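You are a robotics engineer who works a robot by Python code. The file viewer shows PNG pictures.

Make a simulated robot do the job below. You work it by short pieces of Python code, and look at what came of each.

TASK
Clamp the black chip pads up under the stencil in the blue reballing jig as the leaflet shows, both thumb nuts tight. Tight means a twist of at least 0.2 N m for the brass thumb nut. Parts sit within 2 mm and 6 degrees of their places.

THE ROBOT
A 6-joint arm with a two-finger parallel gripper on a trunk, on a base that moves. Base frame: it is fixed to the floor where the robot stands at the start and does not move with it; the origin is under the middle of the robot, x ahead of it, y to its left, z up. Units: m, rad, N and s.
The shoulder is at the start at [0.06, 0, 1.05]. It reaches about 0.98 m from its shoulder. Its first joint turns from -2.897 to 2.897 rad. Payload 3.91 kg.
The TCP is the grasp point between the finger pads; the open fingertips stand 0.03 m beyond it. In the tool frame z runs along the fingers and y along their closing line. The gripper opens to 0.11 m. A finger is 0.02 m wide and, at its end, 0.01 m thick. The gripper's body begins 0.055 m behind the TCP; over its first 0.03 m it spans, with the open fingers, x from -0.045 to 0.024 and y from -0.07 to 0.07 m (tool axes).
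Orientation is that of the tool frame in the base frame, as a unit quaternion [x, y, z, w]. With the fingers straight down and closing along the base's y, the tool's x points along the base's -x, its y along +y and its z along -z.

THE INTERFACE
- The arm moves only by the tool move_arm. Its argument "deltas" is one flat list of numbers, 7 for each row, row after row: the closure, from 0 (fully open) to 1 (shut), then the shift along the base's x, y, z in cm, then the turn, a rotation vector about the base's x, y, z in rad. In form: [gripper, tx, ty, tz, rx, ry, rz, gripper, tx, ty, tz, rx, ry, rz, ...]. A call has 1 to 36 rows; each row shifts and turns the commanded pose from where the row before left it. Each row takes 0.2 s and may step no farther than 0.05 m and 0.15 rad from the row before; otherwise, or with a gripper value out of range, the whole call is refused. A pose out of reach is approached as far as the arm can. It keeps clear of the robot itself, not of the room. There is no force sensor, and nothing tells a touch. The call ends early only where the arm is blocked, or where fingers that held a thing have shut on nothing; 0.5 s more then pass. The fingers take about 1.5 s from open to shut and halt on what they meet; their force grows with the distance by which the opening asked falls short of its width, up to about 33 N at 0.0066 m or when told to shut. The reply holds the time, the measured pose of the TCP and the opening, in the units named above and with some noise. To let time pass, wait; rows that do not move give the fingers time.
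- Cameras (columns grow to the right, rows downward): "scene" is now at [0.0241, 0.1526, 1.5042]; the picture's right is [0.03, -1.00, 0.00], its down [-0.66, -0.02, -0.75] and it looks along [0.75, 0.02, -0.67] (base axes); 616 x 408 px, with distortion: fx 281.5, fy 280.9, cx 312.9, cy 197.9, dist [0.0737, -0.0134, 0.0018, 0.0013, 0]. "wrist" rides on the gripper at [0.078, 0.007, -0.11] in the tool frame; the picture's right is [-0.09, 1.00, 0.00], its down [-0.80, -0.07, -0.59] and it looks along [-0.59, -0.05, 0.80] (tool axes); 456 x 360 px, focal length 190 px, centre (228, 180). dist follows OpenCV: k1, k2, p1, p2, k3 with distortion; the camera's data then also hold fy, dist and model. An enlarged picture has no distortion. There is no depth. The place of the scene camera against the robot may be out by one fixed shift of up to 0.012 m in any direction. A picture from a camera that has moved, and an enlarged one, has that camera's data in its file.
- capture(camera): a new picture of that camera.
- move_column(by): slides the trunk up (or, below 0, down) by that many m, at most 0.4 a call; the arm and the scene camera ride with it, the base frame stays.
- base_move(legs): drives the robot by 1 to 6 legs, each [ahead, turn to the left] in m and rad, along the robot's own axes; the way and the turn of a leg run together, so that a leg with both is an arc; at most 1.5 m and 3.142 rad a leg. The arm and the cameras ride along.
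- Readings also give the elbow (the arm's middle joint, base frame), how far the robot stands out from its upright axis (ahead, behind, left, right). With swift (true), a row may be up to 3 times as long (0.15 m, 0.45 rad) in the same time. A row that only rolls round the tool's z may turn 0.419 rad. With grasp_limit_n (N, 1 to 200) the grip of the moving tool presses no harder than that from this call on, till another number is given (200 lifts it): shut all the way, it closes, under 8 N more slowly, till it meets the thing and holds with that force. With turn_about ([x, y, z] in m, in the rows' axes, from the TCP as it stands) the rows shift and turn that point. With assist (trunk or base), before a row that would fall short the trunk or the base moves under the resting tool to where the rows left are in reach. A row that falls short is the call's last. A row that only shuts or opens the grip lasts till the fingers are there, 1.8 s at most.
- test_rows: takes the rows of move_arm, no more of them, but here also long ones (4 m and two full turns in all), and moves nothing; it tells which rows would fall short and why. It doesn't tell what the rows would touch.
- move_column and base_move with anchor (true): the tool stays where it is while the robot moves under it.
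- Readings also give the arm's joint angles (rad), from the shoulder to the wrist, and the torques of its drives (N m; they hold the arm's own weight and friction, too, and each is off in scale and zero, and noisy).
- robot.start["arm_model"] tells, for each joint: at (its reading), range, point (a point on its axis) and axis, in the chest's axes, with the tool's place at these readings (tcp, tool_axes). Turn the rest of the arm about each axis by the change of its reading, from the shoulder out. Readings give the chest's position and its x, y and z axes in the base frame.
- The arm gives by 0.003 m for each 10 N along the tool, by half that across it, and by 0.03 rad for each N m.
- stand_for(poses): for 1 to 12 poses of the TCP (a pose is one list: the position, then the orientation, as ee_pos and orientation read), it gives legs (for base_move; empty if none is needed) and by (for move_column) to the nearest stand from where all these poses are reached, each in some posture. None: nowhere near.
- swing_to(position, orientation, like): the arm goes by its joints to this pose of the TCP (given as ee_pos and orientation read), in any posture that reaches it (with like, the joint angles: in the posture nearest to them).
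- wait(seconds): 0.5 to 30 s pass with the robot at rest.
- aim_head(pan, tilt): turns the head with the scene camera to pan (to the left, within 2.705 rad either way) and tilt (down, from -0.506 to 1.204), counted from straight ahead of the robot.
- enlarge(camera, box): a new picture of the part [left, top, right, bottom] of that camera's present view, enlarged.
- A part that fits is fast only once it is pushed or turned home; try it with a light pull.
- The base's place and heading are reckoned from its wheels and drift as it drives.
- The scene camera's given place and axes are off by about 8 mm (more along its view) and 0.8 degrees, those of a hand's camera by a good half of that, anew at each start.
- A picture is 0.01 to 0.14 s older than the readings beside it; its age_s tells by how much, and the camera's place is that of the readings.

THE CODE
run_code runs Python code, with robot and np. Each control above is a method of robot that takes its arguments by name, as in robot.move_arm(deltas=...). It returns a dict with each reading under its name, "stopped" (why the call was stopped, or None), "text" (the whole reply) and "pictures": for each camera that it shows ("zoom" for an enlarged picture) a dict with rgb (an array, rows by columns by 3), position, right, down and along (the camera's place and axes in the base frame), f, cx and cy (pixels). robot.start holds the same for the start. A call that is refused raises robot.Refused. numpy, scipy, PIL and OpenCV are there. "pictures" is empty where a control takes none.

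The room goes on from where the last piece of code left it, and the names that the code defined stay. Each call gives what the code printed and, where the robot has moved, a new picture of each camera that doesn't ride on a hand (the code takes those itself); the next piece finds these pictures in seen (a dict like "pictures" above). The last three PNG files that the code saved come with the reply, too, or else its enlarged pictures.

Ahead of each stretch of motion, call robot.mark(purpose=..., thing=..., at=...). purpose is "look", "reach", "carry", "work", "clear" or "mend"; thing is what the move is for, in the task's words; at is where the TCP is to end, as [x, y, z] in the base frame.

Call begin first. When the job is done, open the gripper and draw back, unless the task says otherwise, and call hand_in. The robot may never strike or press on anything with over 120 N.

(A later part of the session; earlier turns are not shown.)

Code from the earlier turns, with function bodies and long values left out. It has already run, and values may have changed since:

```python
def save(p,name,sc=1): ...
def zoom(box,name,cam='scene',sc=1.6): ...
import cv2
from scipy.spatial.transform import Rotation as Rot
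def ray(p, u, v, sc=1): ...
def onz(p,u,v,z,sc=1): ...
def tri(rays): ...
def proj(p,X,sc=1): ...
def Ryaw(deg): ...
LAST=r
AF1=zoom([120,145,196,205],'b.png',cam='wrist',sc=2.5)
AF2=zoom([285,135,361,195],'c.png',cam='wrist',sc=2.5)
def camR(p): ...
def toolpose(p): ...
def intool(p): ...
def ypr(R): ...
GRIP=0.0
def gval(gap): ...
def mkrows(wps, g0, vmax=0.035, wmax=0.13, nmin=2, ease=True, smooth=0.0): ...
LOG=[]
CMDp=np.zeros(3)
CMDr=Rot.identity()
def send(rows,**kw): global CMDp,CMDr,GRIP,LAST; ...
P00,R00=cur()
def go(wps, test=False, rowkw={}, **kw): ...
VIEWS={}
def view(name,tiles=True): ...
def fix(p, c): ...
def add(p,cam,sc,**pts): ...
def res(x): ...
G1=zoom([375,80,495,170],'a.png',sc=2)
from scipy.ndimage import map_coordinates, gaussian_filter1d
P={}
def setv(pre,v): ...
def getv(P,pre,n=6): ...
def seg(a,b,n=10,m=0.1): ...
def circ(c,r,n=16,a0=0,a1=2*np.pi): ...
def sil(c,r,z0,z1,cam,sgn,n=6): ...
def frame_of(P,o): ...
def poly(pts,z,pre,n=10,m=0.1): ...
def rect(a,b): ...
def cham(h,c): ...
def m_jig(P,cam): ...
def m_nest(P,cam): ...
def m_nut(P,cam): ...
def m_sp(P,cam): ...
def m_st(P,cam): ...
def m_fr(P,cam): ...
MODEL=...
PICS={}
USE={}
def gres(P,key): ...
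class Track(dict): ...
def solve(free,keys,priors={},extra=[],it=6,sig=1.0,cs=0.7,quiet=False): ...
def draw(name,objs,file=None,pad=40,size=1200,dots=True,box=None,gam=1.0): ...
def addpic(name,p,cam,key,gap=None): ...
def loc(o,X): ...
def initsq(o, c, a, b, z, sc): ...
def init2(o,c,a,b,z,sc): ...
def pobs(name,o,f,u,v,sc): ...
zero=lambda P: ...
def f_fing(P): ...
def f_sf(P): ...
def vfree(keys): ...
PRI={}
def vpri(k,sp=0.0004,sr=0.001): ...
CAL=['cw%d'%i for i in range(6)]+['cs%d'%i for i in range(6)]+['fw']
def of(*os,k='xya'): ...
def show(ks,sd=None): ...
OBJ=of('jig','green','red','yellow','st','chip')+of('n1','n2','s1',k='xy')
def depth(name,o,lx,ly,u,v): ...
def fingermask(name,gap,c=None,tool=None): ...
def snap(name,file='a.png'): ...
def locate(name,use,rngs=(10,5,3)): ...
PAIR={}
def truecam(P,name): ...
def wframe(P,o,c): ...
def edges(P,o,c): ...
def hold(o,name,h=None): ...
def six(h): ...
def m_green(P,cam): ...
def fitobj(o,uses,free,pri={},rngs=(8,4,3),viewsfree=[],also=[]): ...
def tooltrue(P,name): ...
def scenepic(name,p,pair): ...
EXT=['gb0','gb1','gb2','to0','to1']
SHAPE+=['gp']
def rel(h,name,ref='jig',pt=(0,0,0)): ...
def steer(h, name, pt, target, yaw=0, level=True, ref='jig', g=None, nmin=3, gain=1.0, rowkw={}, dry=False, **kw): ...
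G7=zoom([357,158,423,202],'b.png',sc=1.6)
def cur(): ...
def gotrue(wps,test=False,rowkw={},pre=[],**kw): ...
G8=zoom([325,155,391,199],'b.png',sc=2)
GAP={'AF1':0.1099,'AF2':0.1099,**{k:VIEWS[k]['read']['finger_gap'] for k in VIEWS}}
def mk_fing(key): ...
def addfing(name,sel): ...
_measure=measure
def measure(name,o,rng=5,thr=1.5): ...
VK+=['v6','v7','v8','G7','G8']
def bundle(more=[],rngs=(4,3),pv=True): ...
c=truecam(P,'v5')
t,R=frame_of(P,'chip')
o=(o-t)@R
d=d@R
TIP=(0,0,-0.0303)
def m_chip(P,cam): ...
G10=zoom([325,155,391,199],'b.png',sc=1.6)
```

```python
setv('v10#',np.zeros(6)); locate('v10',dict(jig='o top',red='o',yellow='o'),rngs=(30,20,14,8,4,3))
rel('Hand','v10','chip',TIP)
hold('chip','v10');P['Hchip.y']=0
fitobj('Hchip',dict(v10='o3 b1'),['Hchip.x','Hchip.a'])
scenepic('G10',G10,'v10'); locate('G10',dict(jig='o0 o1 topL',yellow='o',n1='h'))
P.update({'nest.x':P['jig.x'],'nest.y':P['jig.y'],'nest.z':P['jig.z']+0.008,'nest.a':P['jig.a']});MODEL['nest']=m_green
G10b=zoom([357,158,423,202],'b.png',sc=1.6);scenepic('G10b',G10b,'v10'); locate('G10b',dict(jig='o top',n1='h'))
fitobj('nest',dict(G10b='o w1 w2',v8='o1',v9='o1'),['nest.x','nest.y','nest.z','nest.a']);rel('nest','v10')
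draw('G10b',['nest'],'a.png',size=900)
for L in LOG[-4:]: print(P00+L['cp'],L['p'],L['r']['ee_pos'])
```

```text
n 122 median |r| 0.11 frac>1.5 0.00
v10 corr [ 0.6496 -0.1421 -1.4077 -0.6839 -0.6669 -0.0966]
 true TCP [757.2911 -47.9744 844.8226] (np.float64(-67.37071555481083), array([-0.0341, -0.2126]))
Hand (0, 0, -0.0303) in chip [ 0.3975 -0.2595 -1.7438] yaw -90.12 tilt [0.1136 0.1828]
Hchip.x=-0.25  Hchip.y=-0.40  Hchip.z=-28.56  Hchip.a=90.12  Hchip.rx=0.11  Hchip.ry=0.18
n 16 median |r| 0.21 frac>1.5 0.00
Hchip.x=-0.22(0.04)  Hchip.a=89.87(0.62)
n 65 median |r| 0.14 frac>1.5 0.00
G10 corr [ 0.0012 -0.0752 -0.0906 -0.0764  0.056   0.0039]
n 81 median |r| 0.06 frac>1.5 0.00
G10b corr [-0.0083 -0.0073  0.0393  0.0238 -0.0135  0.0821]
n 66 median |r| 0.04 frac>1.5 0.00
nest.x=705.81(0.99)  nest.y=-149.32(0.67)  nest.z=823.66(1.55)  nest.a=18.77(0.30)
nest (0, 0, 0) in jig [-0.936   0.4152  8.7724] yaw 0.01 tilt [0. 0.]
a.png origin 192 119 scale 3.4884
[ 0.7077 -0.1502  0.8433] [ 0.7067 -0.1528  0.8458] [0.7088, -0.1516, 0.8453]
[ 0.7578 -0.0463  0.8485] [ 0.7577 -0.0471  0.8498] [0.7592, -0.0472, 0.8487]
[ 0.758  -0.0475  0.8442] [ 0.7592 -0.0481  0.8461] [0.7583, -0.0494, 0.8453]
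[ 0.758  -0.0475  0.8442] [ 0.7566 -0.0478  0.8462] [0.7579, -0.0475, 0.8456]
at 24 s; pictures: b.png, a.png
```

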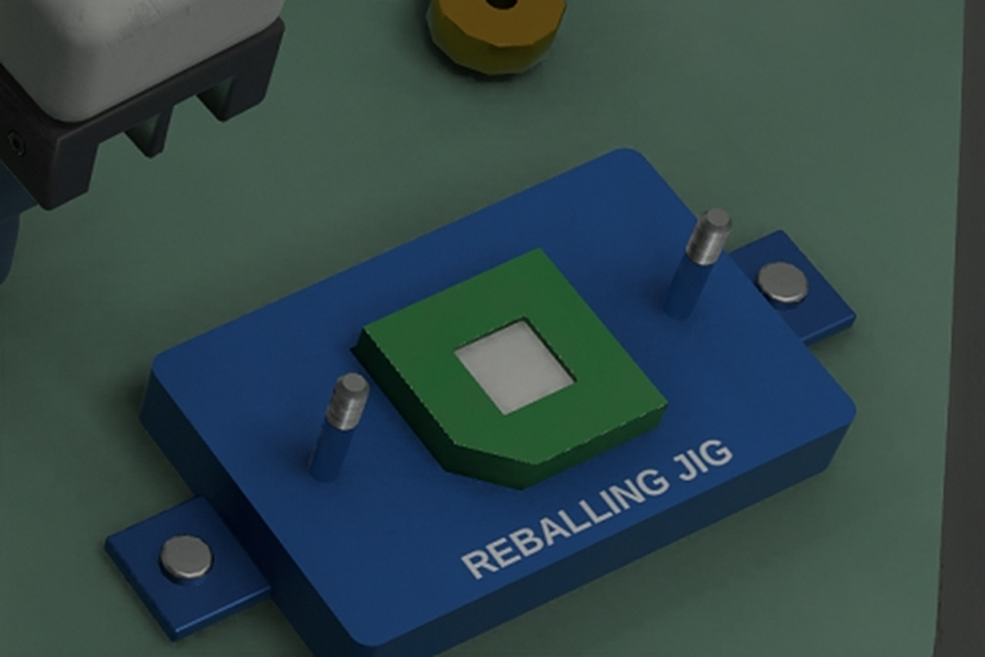

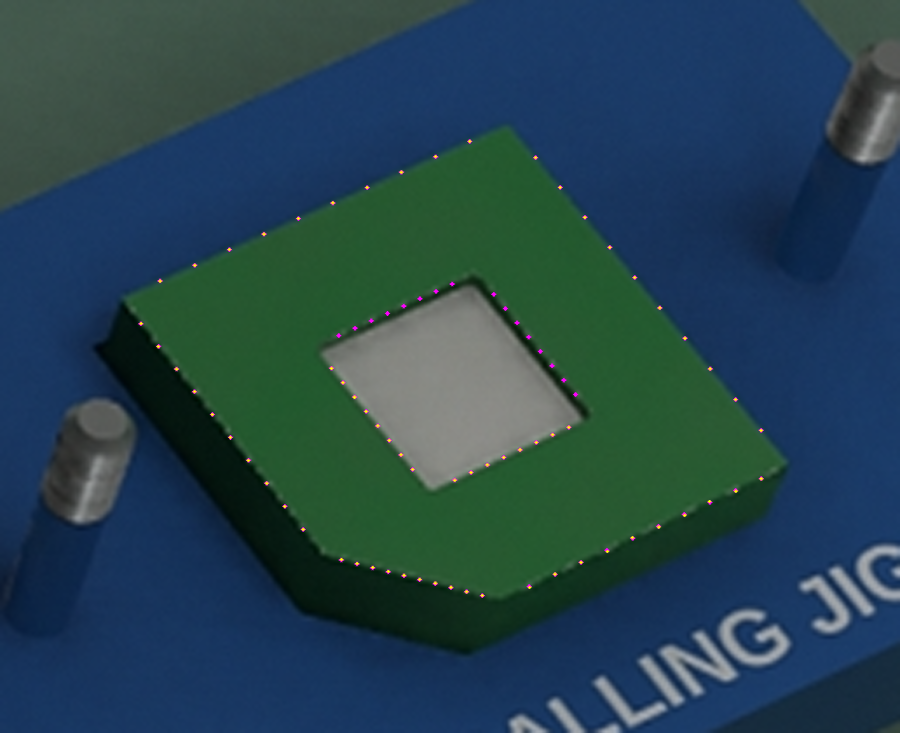

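```python
def cmdpose(): return P00+CMDp, CMDr.as_matrix()@R00
OFF=np.array([-0.0003,-0.0007,0.0006])
def gocmd(wps,test=False,rowkw={},pre=[],hold_rows=0,**kw):
    p,R=cmdpose(); p=p+OFF; rl=[]
    for pos,yaw,g in wps:
        pos=np.array([p[i] if pos[i] is None else pos[i] for i in range(3)])
        Rt=None if yaw is None else (yaw if isinstance(yaw,Rot) else Ryaw(yaw+0.1))
        rv=np.zeros(3) if yaw is None else (Rt*Rot.from_matrix(R).inv()).as_rotvec()
        rl.append((pos-p,rv,GRIP if g is None else g))
    rows=pre+mkrows(rl,pre[-1][0] if pre else GRIP,**rowkw); rows+=[[rows[-1][0]]+[0]*6]*hold_rows
    if test: print(len(rows),robot.test_rows(deltas=[float(x) for row in rows for x in row])['text']); return rows
    return send(rows,**kw)
def steer(h,name,pt,target,yaw=0,level=True,ref='jig',g=None,nmin=3,gain=1.0,rowkw={},dry=False,hold_rows=0,**kw):
    t,R=wframe(P,h,truecam(P,name)); tj,Rj=frame_of(P,ref); tt,_=tooltrue(P,name); X=t+R@np.array(pt); L=Rj.T@R
    rv=np.cross(R[:,2],[0,0,1])*(gain if level else 0)
    if yaw is not None: rv[2]=(np.radians(yaw)-np.arctan2(L[1,0],L[0,0])+np.pi)%(2*np.pi)-np.pi
    d=tj+Rj@np.array(target)-(tt+Rot.from_rotvec(rv).apply(X-tt))
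    print('steer',d*1000,np.degrees(rv))
    if dry: return d,rv
    rows=mkrows([(d,rv,GRIP if g is None else g)],GRIP,nmin=nmin,**rowkw); rows+=[[rows[-1][0]]+[0]*6]*hold_rows
    return send(rows,**kw)
WIDE=(30,20,12,7,4,3)
def look(name,use,file='a.png'):
    V=snap(name,file); vpri(name,0.0012,0.002); V['cmd']=cmdpose()
    t,R=toolpose(V); setv(name+'#',list((V['cmd'][0]+OFF-t)*0.7)+[0,0,0])
    t,R=locate(name,use,rngs=(16,10,6,4,3)); print(' true-cmd',(t-V['cmd'][0])*1000,{o:len(gres(P,(name,o))) for o in use})
JX,JY=P['jig.x'],P['jig.y'];YAW=np.degrees(P['jig.a'])-90
robot.mark(purpose='carry',thing='black chip',at=[JX,JY,0.8533])
gocmd([([None,None,0.888],None,1),([JX-0.0005,JY,0.888],YAW,1),([JX-0.0005,JY,0.857],YAW,1)],rowkw=dict(vmax=0.02,smooth=0.8),hold_rows=2)
look('v11',dict(jig='o top',n1='h'))
G11=zoom([357,158,423,202],'b.png',sc=1.6)
```

```text
t 26.7 stop None gap 0.0153 
 camTCP [ 0.7056 -0.15    0.8573] yaw -70.91 [ 0.0875 -0.1812] 
 ee [ 0.7061 -0.1491  0.8581] yaw -70.78 [ 0.1869 -0.1328] 
 cmd [ 0.7066 -0.1487  0.8564] yaw -71.14 [-0.  0.] 
 q [-0.059, 0.483, 0.0, 2.246, -0.005, 0.408, 0.997] 
 tq [0.68, -19.38, -0.44, -4.62, -0.08, 0.02, -0.08] trunk [-0.475, 0.135]
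n 72 median |r| 0.09 frac>1.5 0.00
v11 corr [ 0.25    0.6997 -0.4692  0.0514 -1.1285 -0.0306]
 true TCP [ 705.8912 -149.2843  856.8007] (np.float64(-70.92310654124891), array([ 0.1347, -0.2344]))
 true-cmd [-0.7375 -0.5736  0.4007] {'jig': 52, 'n1': 20}
at 27 s; pictures: scene, a.png, b.png
```

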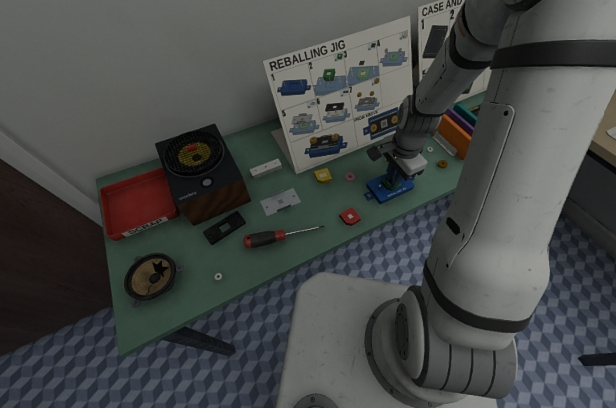

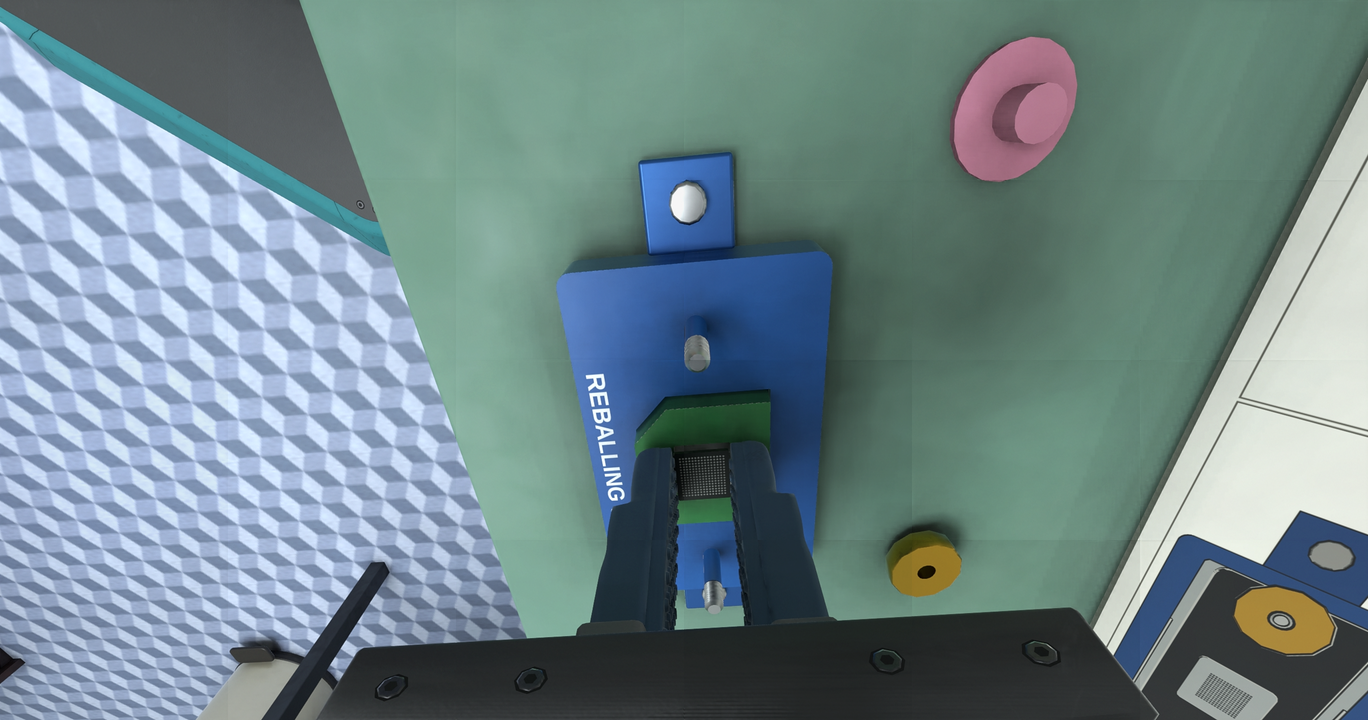

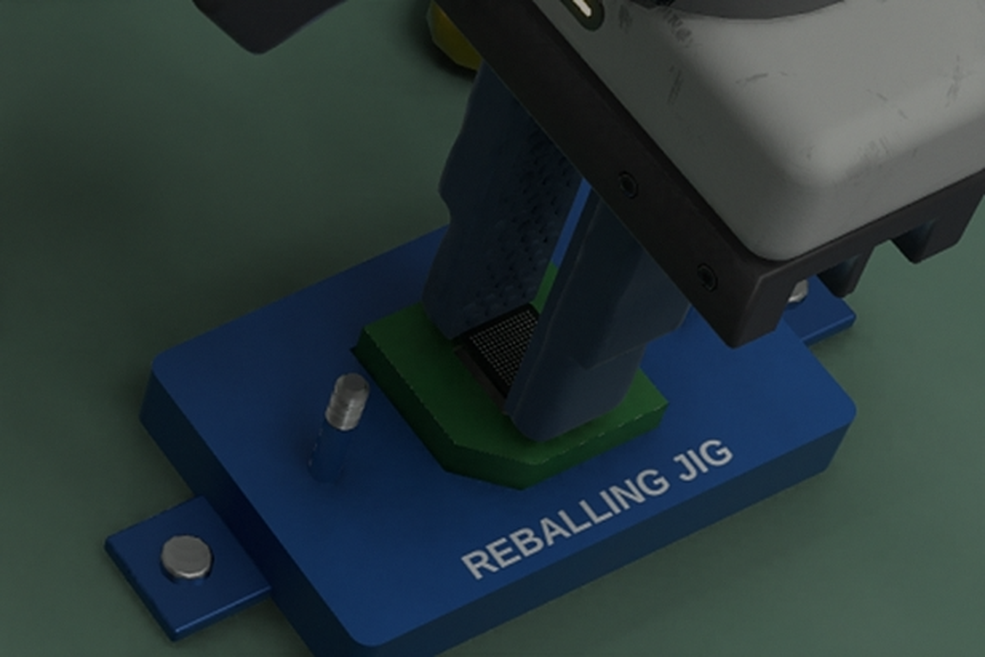

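```python
scenepic('G11',G11,'v11'); locate('G11',dict(jig='o1 o2 topL'))
P.update({'nest.x':P['jig.x']-0.0004,'nest.y':P['jig.y'],'nest.z':P['jig.z']+0.008})
NF=['nest.x','nest.y','nest.z','nest.a']
fitobj('nest',dict(G10b='o w1 w2',v8='o1',v9='o1',v11='o w1',G11='o1 o2 o3'),NF,rngs=(5,3,2))
USE.pop(('v10','Hchip'),None)
fitobj('Hchip',dict(v11='o3 b1'),['Hchip.x'],rngs=(4,3))
VK+=['v9','v10','v11','G10','G10b','G11'];OBJ+=NF
bundle(['Hchip.x'],rngs=(2,),pv=False)
def pads(name,o,free,pitch=0.0009):
    g=np.array([[i,j,0] for i in range(-7,8) for j in range(-7,8)])*1.0
    P.setdefault('pitch',pitch)
    def pp(P):
        c=truecam(P,name);t,R=wframe(P,o,c); return proj(c,g*P['pitch']@R.T+t)
    im=cv2.GaussianBlur(PICS[name][0]['rgb'].astype(np.float32).mean(2),(0,0),0.8)
    uv=pp(P).copy(); d=np.stack(np.meshgrid(np.arange(-2.5,2.6,.5),np.arange(-2.5,2.6,.5)),-1).reshape(-1,2); d=d[np.linalg.norm(d,axis=1)<2.6]
    for _ in range(12):
        q=uv[:,None]+d[None]; w=map_coordinates(im,[q[...,1]-.5,q[...,0]-.5],order=1); w=(w-w.min(1)[:,None])**2+1e-6; uv=(q*w[...,None]).sum(1)/w.sum(1)[:,None]
    sd=solve(free,[],{},[lambda P:((pp(P)-uv)/0.3).ravel()]); print('pads rms',np.sqrt(np.mean((pp(P)-uv)**2))); show(free,sd)
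pads('v8','chip',['pitch']); pads('v9','chip',['pitch'])
pads('v11','Hchip',['Hchip.x','Hchip.y','Hchip.a'])
keep=dict(P); pads('v11','Hchip',six('Hchip')); P.update(keep)
rel('nest','v11');rel('Hchip','v11','nest',(0,0,-0.0014));rel('Hand','v11','nest',TIP);rel('Hand','v10','chip',TIP)
draw('v11',['nest','Hchip'],'a.png',gam=0.6,size=1000);
```

```text
n 38 median |r| 0.08 frac>1.5 0.00
G11 corr [-0.0042  0.0183  0.0405 -0.0469 -0.1102 -0.0605]
n 133 median |r| 0.13 frac>1.5 0.00
nest.x=706.36(0.06)  nest.y=-149.69(0.06)  nest.z=822.76(0.12)  nest.a=18.75(0.17)
n 16 median |r| 0.27 frac>1.5 0.00
Hchip.x=-0.22(0.04)
n 3307 median |r| 0.09 frac>1.5 0.00
cw0=-4.79(0.12)  cw1=-1.78(0.12)  cw2=-10.67(0.20)  cw3=-6.82(0.69)  cw4=-4.42(0.69)  cw5=-3.81(0.25)  cs0=-3.77(0.91)  cs1=24.99(0.50)  cs2=6.58(0.64)  cs3=-15.54(0.51)  cs4=-5.91(1.08)  cs5=-4.20(1.57)  fw=9.68(0.02)  gb0=-0.97(0.70)  gb1=0.22(0.69)  gb2=-0.59(1.89)  to0=-0.02(0.29)  to1=-0.10(0.29)  gapA=110.00(0.06)  gapv1=94.99(0.06)  gapv2=61.07(0.06)  gapv3=51.13(0.07)  gapv8=26.51(0.09)  fd=0.75(0.06)  jig.x=706.97(0.33)  jig.y=-149.47(0.32)  jig.a=18.73(0.10)  green.x=701.34(0.36)  green.y=-4.43(0.32)  green.a=120.07(0.11)  red.x=625.70(0.35)  red.y=-18.76(0.35)  red.a=24.74(0.10)  yellow.x=767.68(0.40)  yellow.y=29.38(0.35)  yellow.a=10.73(0.11)  st.x=704.57(0.56)  st.y=157.56(0.36)  st.a=17.67(0.10)  chip.x=757.00(0.33)  chip.y=-48.08(0.33)  chip.a=22.73(0.13)  n1.x=800.33(0.35)  n1.y=-177.91(0.36)  n2.x=756.66(0.51)  n2.y=-319.51(0.36)  s1.x=818.65(0.56)  s1.y=-306.65(0.45)  nest.x=706.49(0.33)  nest.y=-149.74(0.32)  nest.z=823.09(0.28)  nest.a=18.72(0.14)  jig.z=815.20(0.27)  nz=813.05(0.27)  nutz=812.23(0.28)  spz=806.96(0.45)  st.z=800.29(0.28)  ps=39.97(0.03)  ph=28.05(0.03)  jp=20.46(0.01)  nh=20.02(0.01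)  ja=55.98(0.04)  jb=35.99(0.02)  jc=10.00(0.02)  nc=10.41(0.01)  pr=3.03(0.01)  ptr=2.00(0.01)  nutr=3.25(0.01)  spr=3.35(0.03)  spR=7.73(0.03)  sta=49.98(0.04)  stb=26.01(0.03)  str=3.39(0.02)  chip.z=816.58(0.27)  ch=7.99(0.01)  gp=8.35(0.03)  Hchip.x=-0.22(0.03)
pads rms 0.24634871791359042
pitch=0.90(0.00)
pads rms 0.23290451524165
pitch=0.90(0.00)
pads rms 0.12130941279786593
Hchip.x=-0.16(0.00)  Hchip.y=0.01(0.00)  Hchip.a=89.98(0.03)
pads rms 0.11771982948072103
Hchip.x=-0.05(0.07)  Hchip.y=0.01(0.00)  Hchip.z=-28.74(0.11)  Hchip.a=90.02(0.04)  Hchip.rx=0.24(0.11)  Hchip.ry=0.04(0.11)
nest (0, 0, 0) in jig [-0.5365 -0.1036  7.8859] yaw -0.01 tilt [0. 0.]
Hchip (0, 0, -0.0014) in nest [-0.2722  0.6074  4.1825] yaw 0.31 tilt [-0.1862  0.0699]
Hand (0, 0, -0.0303) in nest [-0.2868  0.4435  3.8394] yaw -89.67 tilt [-0.074   0.2536]
Hand (0, 0, -0.0303) in chip [ 0.3981 -0.2034 -1.6442] yaw -90.12 tilt [0.1284 0.1555]
a.png origin 1230 765 scale 2.8571
at 27 s; pictures: a.png
```

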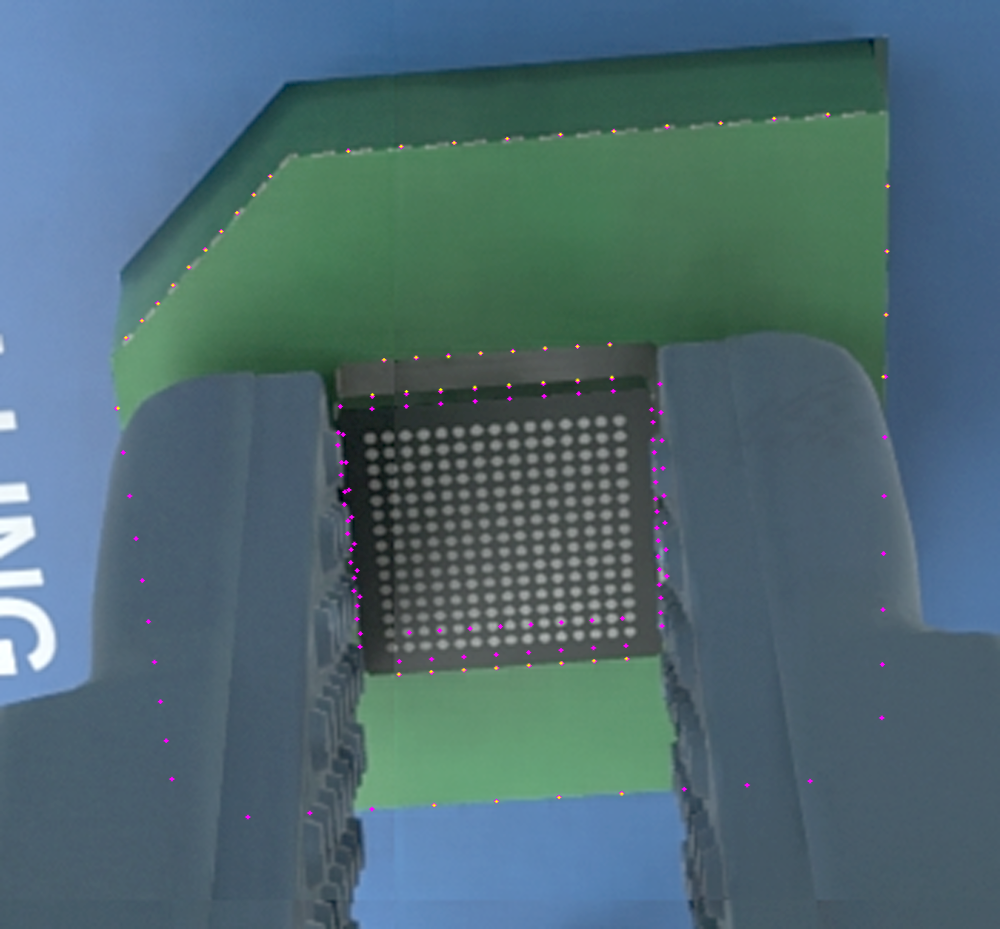

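```python
P['Hchip.z']=-0.02866; pads('v11','Hchip',['Hchip.x','Hchip.y','Hchip.a'])
CB=(0,0,-0.0014)
steer('Hchip','v11',CB,(0,0,0.0008),ref='nest',level=False,hold_rows=3)
look('v12',dict(jig='o top',n1='h',nest='o'),None)
rel('Hchip','v12','nest',CB);rel('Hand','v12','nest',TIP)
draw('v12',['nest','Hchip'],'a.png',gam=0.6,size=900);
```

```text
pads rms 0.12029598953382782
Hchip.x=-0.10(0.00)  Hchip.y=0.01(0.00)  Hchip.a=89.98(0.03)
steer [ 0.4345 -0.429  -3.2789] [ 0.      0.     -0.3145]
t 28.0 stop None gap 0.0153 
 camTCP [ 0.7065 -0.1504  0.8548] yaw -71.42 [ 0.1415 -0.2444] 
 ee [ 0.7083 -0.1498  0.8558] yaw -71.36 [ 0.1194 -0.2268] 
 cmd [ 0.7071 -0.1491  0.8531] yaw -71.45 [-0.  0.] 
 q [-0.059, 0.49, 0.0, 2.244, -0.005, 0.403, 1.005] 
 tq [0.6, -18.8, -0.31, -4.79, -0.02, -0.01, -0.12] trunk [-0.475, 0.135]
n 101 median |r| 0.11 frac>1.5 0.01
v12 corr [-0.0414  0.9615 -0.35    0.7394 -0.1447 -0.1492]
 true TCP [ 706.3444 -149.4572  854.4215] (np.float64(-71.46336232926312), array([ 0.1368, -0.2578]))
 true-cmd [-0.7187 -0.3174  1.3004] {'jig': 52, 'n1': 20, 'nest': 29}
Hchip (0, 0, -0.0014) in nest [-0.0088  0.2686  1.2756] yaw -0.20 tilt [-0.1606  0.1053]
Hand (0, 0, -0.0303) in nest [-0.0231  0.1661  1.0361] yaw -90.19 tilt [-0.0468  0.288 ]
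a.png origin 1227 770 scale 2.5496
at 28 s; pictures: scene, a.png
```

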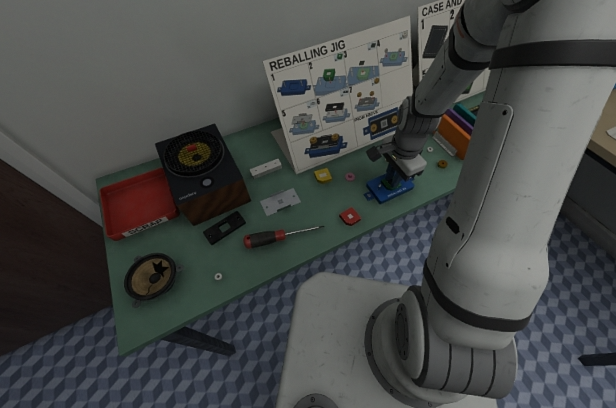

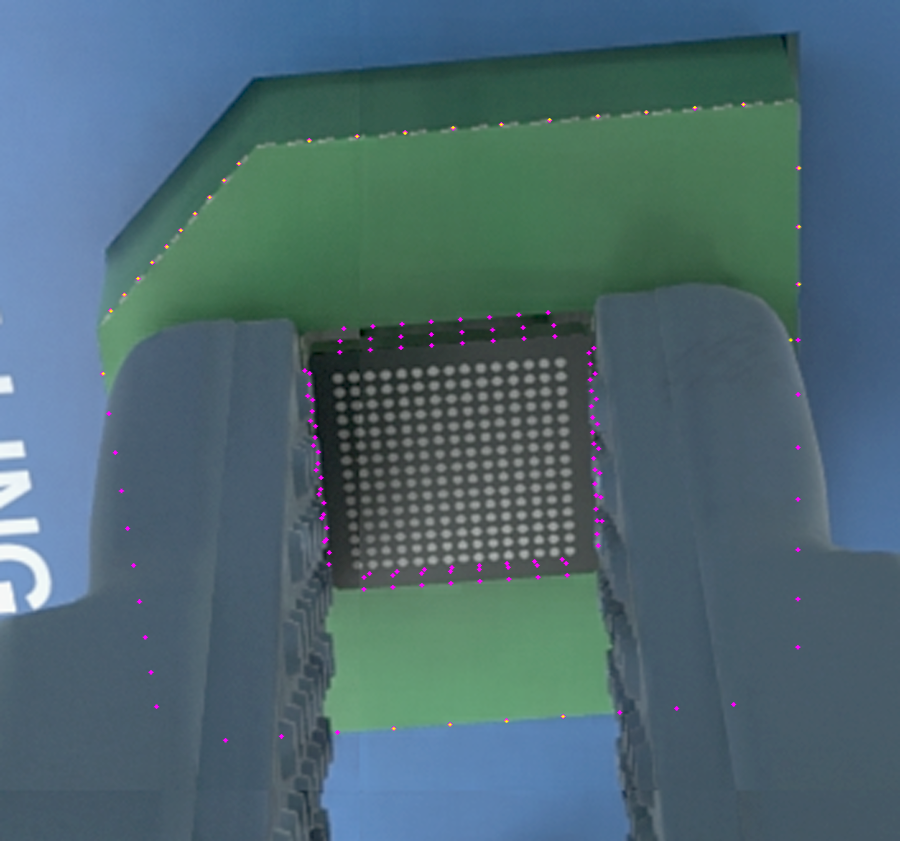

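```python
steer('Hchip','v12',CB,(0,0,0.0007),ref='nest',level=False,hold_rows=2,nmin=2)
look('v13',dict(jig='o top',n1='h',nest='o'),None)
rel('Hchip','v13','nest',CB);rel('Hand','v13','nest',TIP)
draw('v13',['nest','Hchip'],'a.png',gam=0.6,size=900,dots=False);
```

```text
steer [ 0.0944 -0.2518 -0.5756] [0.     0.     0.2008]
t 28.9 stop None gap 0.0153 
 camTCP [ 0.7068 -0.1504  0.8543] yaw -71.42 [ 0.1293 -0.2419] 
 ee [ 0.7085 -0.1498  0.8553] yaw -71.36 [ 0.1194 -0.2268] 
 cmd [ 0.7072 -0.1494  0.8525] yaw -71.25 [-0.  0.] 
 q [-0.059, 0.492, 0.0, 2.244, -0.005, 0.401, 1.005] 
 tq [0.57, -18.48, -0.42, -5.13, -0.05, -0.1, -0.09] trunk [-0.475, 0.135]
n 101 median |r| 0.11 frac>1.5 0.02
v13 corr [-0.2365  0.9228 -0.1212  1.0872 -0.5195 -0.1688]
 true TCP [ 706.4334 -149.4892  854.1429] (np.float64(-71.45894511026871), array([ 0.146 , -0.2353]))
 true-cmd [-0.7241 -0.0976  1.5974] {'jig': 52, 'n1': 20, 'nest': 29}
Hchip (0, 0, -0.0014) in nest [0.0737 0.2194 0.9969] yaw -0.20 tilt [-0.1766  0.087 ]
Hand (0, 0, -0.0303) in nest [0.0595 0.1169 0.7574] yaw -90.18 tilt [-0.0628  0.2697]
a.png origin 1226 771 scale 2.5496
at 29 s; pictures: scene, a.png
```

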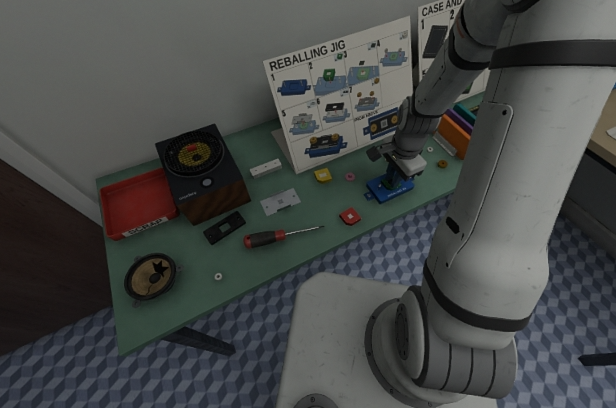

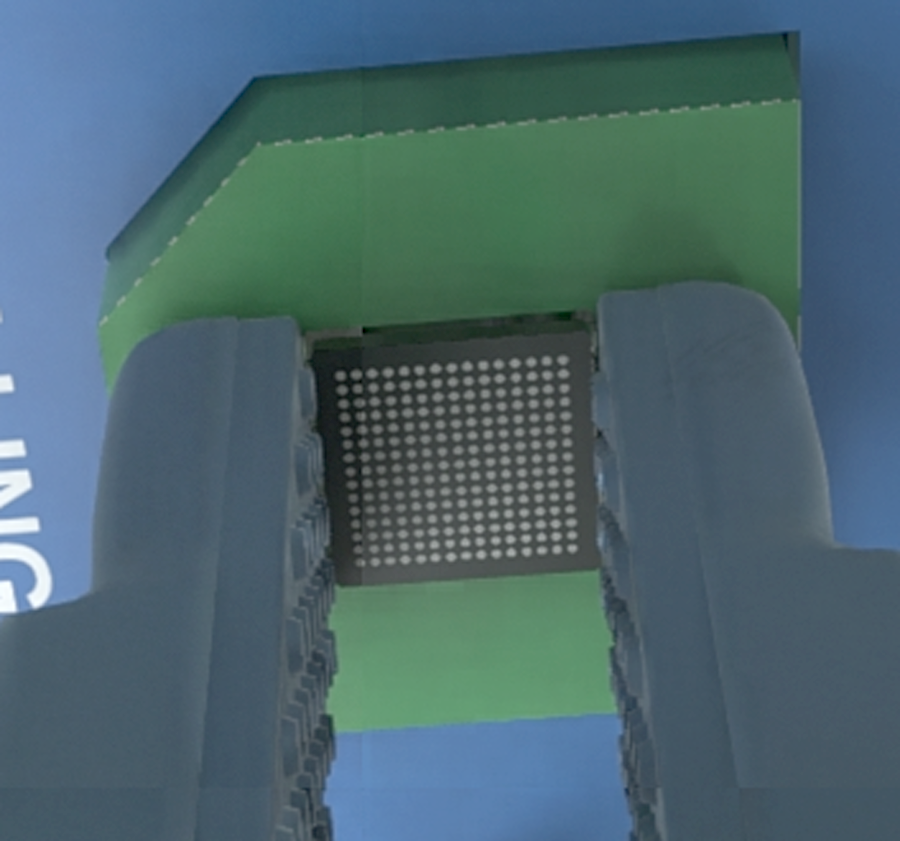

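```python
robot.mark(purpose='clear',thing='black chip',at=[0.7064,-0.1495,0.854])
send([[gval(0.021),0,0,0,0,0,0]])
look('v14',dict(jig='o top',n1='h',nest='o'),None)
rel('Hand','v14','nest',TIP)
P.update({'cin.x':P['nest.x'],'cin.y':P['nest.y'],'cin.z':P['nest.z']-0.0002,'cin.a':P['nest.a']});MODEL['cin']=m_chip
draw('v14',['nest'],'a.png',gam=0.6,size=1000,dots=False);G14=zoom([372,168,408,192],'b.png',sc=1.6)
```

```text
t 29.5 stop None gap 0.0203 
 camTCP [ 0.7049 -0.1508  0.8532] yaw -71.39 [ 0.1473 -0.2477] 
 ee [ 0.708  -0.1504  0.8552] yaw -71.36 [ 0.1194 -0.2268] 
 cmd [ 0.7072 -0.1494  0.8525] yaw -71.25 [-0.  0.] 
 q [-0.059, 0.494, 0.0, 2.243, -0.005, 0.401, 1.005] 
 tq [0.56, -18.83, -0.41, -4.79, -0.03, -0.01, -0.1] trunk [-0.475, 0.135]
n 98 median |r| 0.09 frac>1.5 0.04
v14 corr [ 1.9425  1.2622  0.4877  1.0809 -0.1701 -0.4839]
 true TCP [ 706.7803 -149.5527  853.6654] (np.float64(-71.45185631830019), array([ 0.1439, -0.2415]))
 true-cmd [-0.3772 -0.1612  1.1199] {'jig': 51, 'n1': 20, 'nest': 27}
Hand (0, 0, -0.0303) in nest [ 0.3655 -0.0574  0.2799] yaw -90.17 tilt [-0.0588  0.2749]
a.png origin 1223 771 scale 2.8169
at 30 s; pictures: scene, a.png, b.png
```

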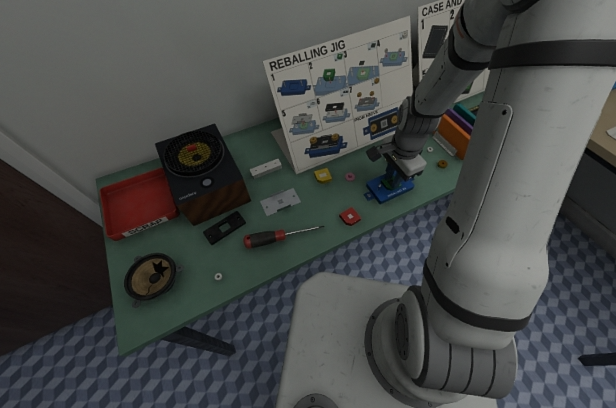

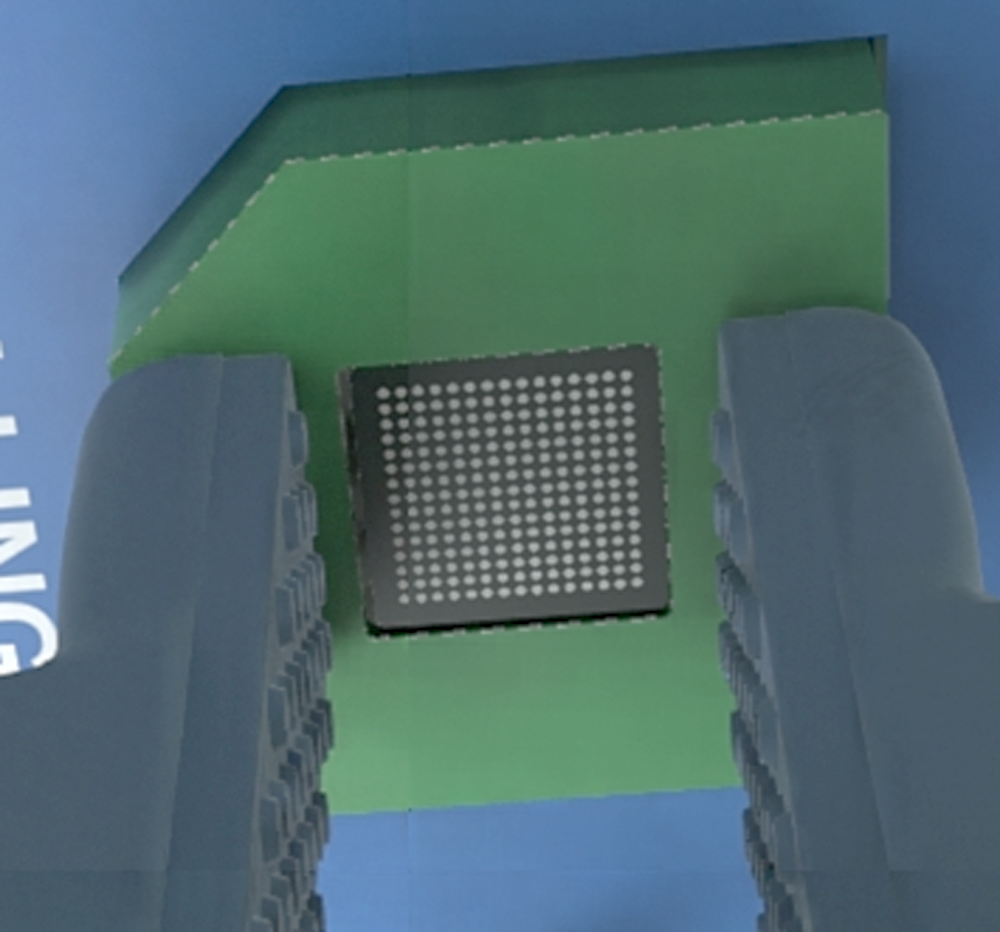

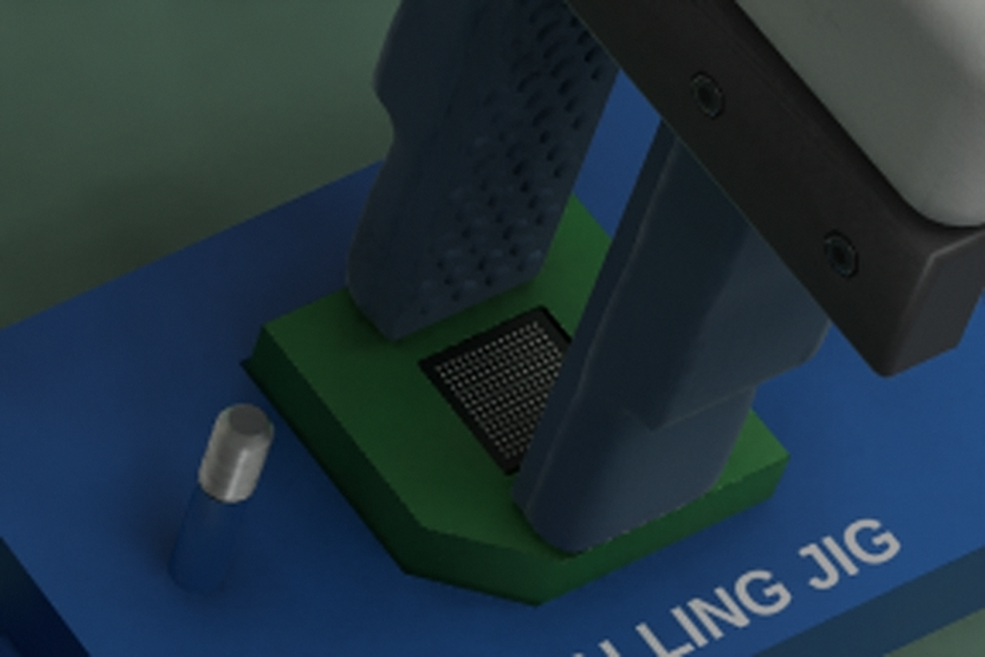

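```python
X=onz(truecam(P,'v14'),1223+513/2.8169,771+490/2.8169,P['cin.z']);P['cin.x'],P['cin.y']=X[:2]
pads('v14','cin',six('cin'));rel('cin','v14','nest')
addpic('G1',G1,'s','G1');cg=truecam(P,'G1');c1=truecam(P,'v1')
def lj(X,o='s1'): t,R=frame_of(P,'jig'); return ((X-np.array([P[o+'.x'],P[o+'.y'],0.7992]))@R)*1000
for n,a,b in [('rack near-top',(822,648),(344,445)),('rack base near',(776,699),(322,464)),('orange near top',(972,570),(297,414))]:
    x,e=tri([ray(cg,*a,2),ray(c1,*b,.5)]);print(n,lj(x),lj(x,'n2'),e[0])
print([lj(onz(c1,u,v,0.803,.5)) for u,v in [(322,464),(400,575)]])
for z in (0.87,0.88,0.885):
    print(z,[lj(onz(c1,u,v,z,.5)) for u,v in [(232,480),(345,640)]],[lj(onz(cg,u,v,z,2)) for u,v in [(945,570),(810,445)]])
draw('v1',[],'a.png',box=(150,750,1000,1400))
G14b=zoom([405,95,495,175],'b.png',sc=1.6)
```

```text
pads rms 0.1039301843127389
cin.x=706.72(0.02)  cin.y=-149.52(0.06)  cin.z=822.81(0.11)  cin.a=18.54(0.04)  cin.rx=-0.07(0.11)  cin.ry=-0.01(0.11)
cin (0, 0, 0) in nest [ 0.2834  0.1387 -0.2737] yaw -0.18 tilt [0.0144 0.0691]
rack near-top [-90.432   33.7893 106.9144] [-27.5892  26.0522 106.9144] 0.00018611634310171892
rack base near [  49.44   -249.0274 -217.7639] [ 112.2829 -256.7646 -217.7639] 0.002765950965883109
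orange near top [-153.4402  136.232   250.5662] [-90.5973 128.4949 250.5662] 0.005617011775488398
[array([-42.3793, -66.1189,   3.8   ]), array([ 51.9425, -63.5301,   3.8   ])]
0.87 [array([-70.303 , -60.6428,  70.8   ]), array([ 47.3106, -69.2754,  70.8   ])] [array([-66.5161, -56.6954,  70.8   ]), array([ -6.9944, -56.7621,  70.8   ])]
0.88 [array([-74.306 , -50.2915,  80.8   ]), array([ 38.56  , -58.5756,  80.8   ])] [array([-71.4253, -45.926 ,  80.8   ]), array([-12.912 , -45.9915,  80.8   ])]
0.885 [array([-76.3074, -45.1159,  85.8   ]), array([ 34.1847, -53.2258,  85.8   ])] [array([-73.8799, -40.5413,  85.8   ]), array([-15.8708, -40.6062,  85.8   ])]
a.png origin 150 750 scale 1.4118
at 30 s; pictures: a.png, b.png
```

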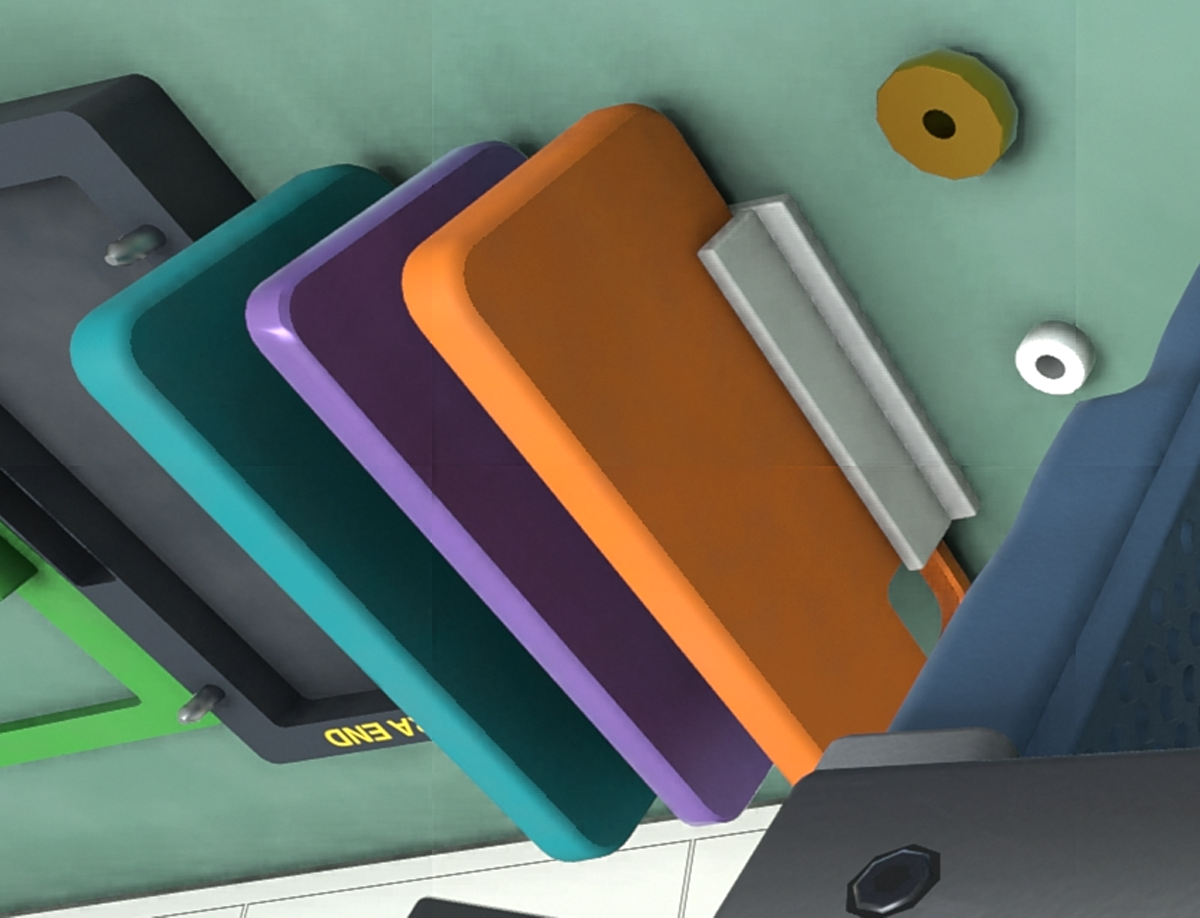

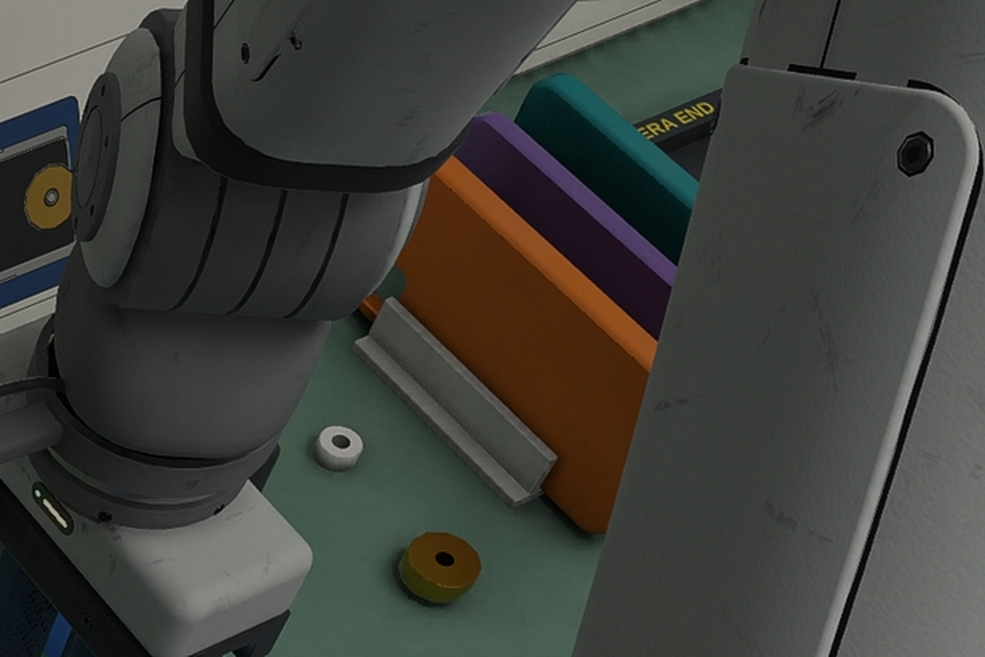

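```python
ZT=P['jig.z']-0.016
sx,sy=P['s1.x'],P['s1.y']
robot.mark(purpose='reach',thing='white spacer',at=[sx,sy,ZT+0.0323])
gocmd([([None,None,0.890],None,gval(0.021)),([sx,sy,0.885],YAW,gval(0.028)),([sx,sy,ZT+0.0325],YAW,gval(0.028))],rowkw=dict(vmax=0.025,smooth=0.8))
look('v15',dict(jig='o top',n1='h',n2='h',s1='h',nest='o'))
rel('Hand','v15','s1',TIP)
```

```text
t 32.8 stop None gap 0.0264 
 camTCP [ 0.8198 -0.3072  0.8324] yaw -71.32 [ 0.077  -0.0407] 
 ee [ 0.8206 -0.3056  0.8318] yaw -71.29 [0. 0.] 
 cmd [ 0.819  -0.306   0.8311] yaw -71.14 [-0.  0.] 
 q [0.164, 0.782, 0.0, 1.7, 0.0, 0.658, 0.775] 
 tq [0.48, -27.18, -0.37, -6.46, -0.04, -0.08, -0.09] trunk [-0.475, 0.135]
n 40 median |r| 0.32 frac>1.5 0.00
v15 corr [-0.542   0.4501 -0.2796  0.227   0.4019  0.2822]
 true TCP [ 819.1574 -306.8452  832.0995] (np.float64(-71.33559789520163), array([ 0.0412, -0.0833]))
 true-cmd [ 0.2027 -0.8914  0.9995] {'jig': 0, 'n1': 0, 'n2': 20, 's1': 20, 'nest': 0}
Hand (0, 0, -0.0303) in s1 [ 0.5245 -0.2355 -5.1628] yaw -71.34 tilt [-0.0412  0.0833]
at 33 s; pictures: scene, a.png
```

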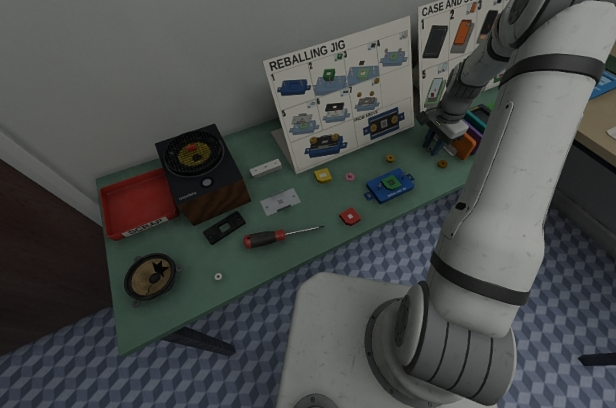

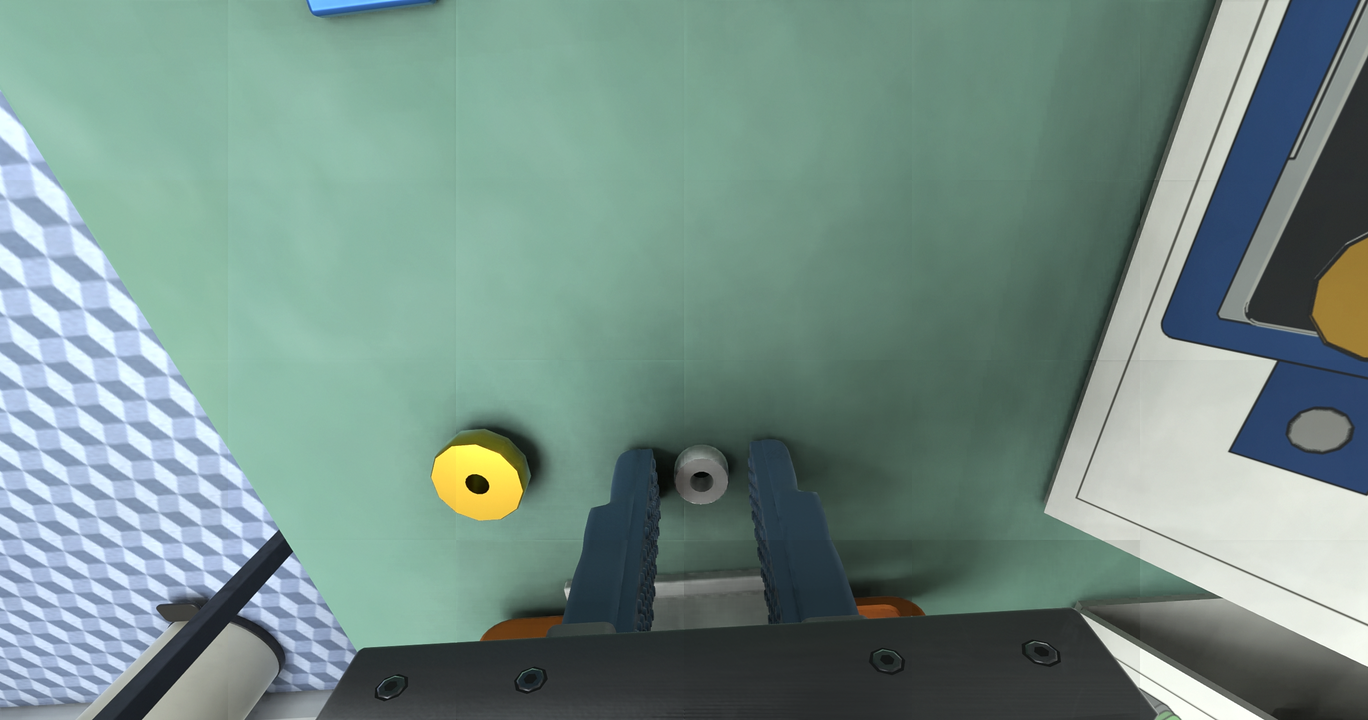

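```python
G15=zoom([406,133,454,165],'x.jpg');scenepic('G15',G15,'v15')
hold('s1','v15')
send([[1,0,0,0,0,0,0]],grasp_limit_n=12)
def jw(x,y,z): t,R=frame_of(P,'jig'); return t+R@np.array([x,y,z])
pR=jw(0,-0.04,0.028);pL=jw(0,0.04,0.028)
robot.mark(purpose='carry',thing='white spacer',at=[pR[0],pR[1],0.848])
if 0.013<LAST['finger_gap']<0.017:
    gocmd([([None,None,0.86],None,1),([0.78,-0.26,0.893],YAW,1),([pR[0],pR[1],0.893],YAW,1),([pR[0],pR[1],0.8795],YAW,1)],rowkw=dict(vmax=0.022,smooth=0.6),hold_rows=2)
    look('v16',dict(jig='o top',n1='h',n2='h',nest='o'))
    G16=zoom([372,158,426,194],'b.png',sc=1.6)
```

```text
Hs1.x=-0.38  Hs1.y=-0.42  Hs1.z=-25.14  Hs1.a=71.34  Hs1.rx=-0.01  Hs1.ry=0.09
t 34.6 stop None gap 0.0151 
 camTCP [ 0.8201 -0.3075  0.8329] yaw -71.31 [ 0.0311 -0.0314] 
 ee [ 0.8209 -0.3059  0.8322] yaw -71.29 [0. 0.] 
 cmd [ 0.819  -0.306   0.8311] yaw -71.14 [-0.  0.] 
 q [0.164, 0.782, 0.0, 1.698, 0.0, 0.661, 0.775] 
 tq [0.47, -26.6, -0.32, -6.57, -0.04, 0.01, -0.07] trunk [-0.475, 0.135]
t 37.7 stop None gap 0.0151 
 camTCP [ 0.7209 -0.1877  0.8804] yaw -71.36 [ 0.092  -0.0774] 
 ee [ 0.7218 -0.1872  0.8807] yaw -71.29 [0. 0.] 
 cmd [ 0.7201 -0.1867  0.8789] yaw -71.14 [-0.  0.] 
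 q [0.019, 0.466, 0.0, 2.166, 0.0, 0.51, 0.92] 
 tq [0.89, -18.82, -0.37, -5.97, -0.02, 0.09, -0.14] trunk [-0.475, 0.135]
n 139 median |r| 0.19 frac>1.5 0.05
v16 corr [-1.0704  0.5594 -0.0379  0.8364  0.4655 -0.0789]
 true TCP [ 719.7029 -187.2194  880.3947] (np.float64(-71.39743786232226), array([ 0.0524, -0.0851]))
 true-cmd [-0.4109 -0.5656  1.4947] {'jig': 69, 'n1': 20, 'n2': 0, 'nest': 50}
at 38 s; pictures: scene, a.png, b.png
```

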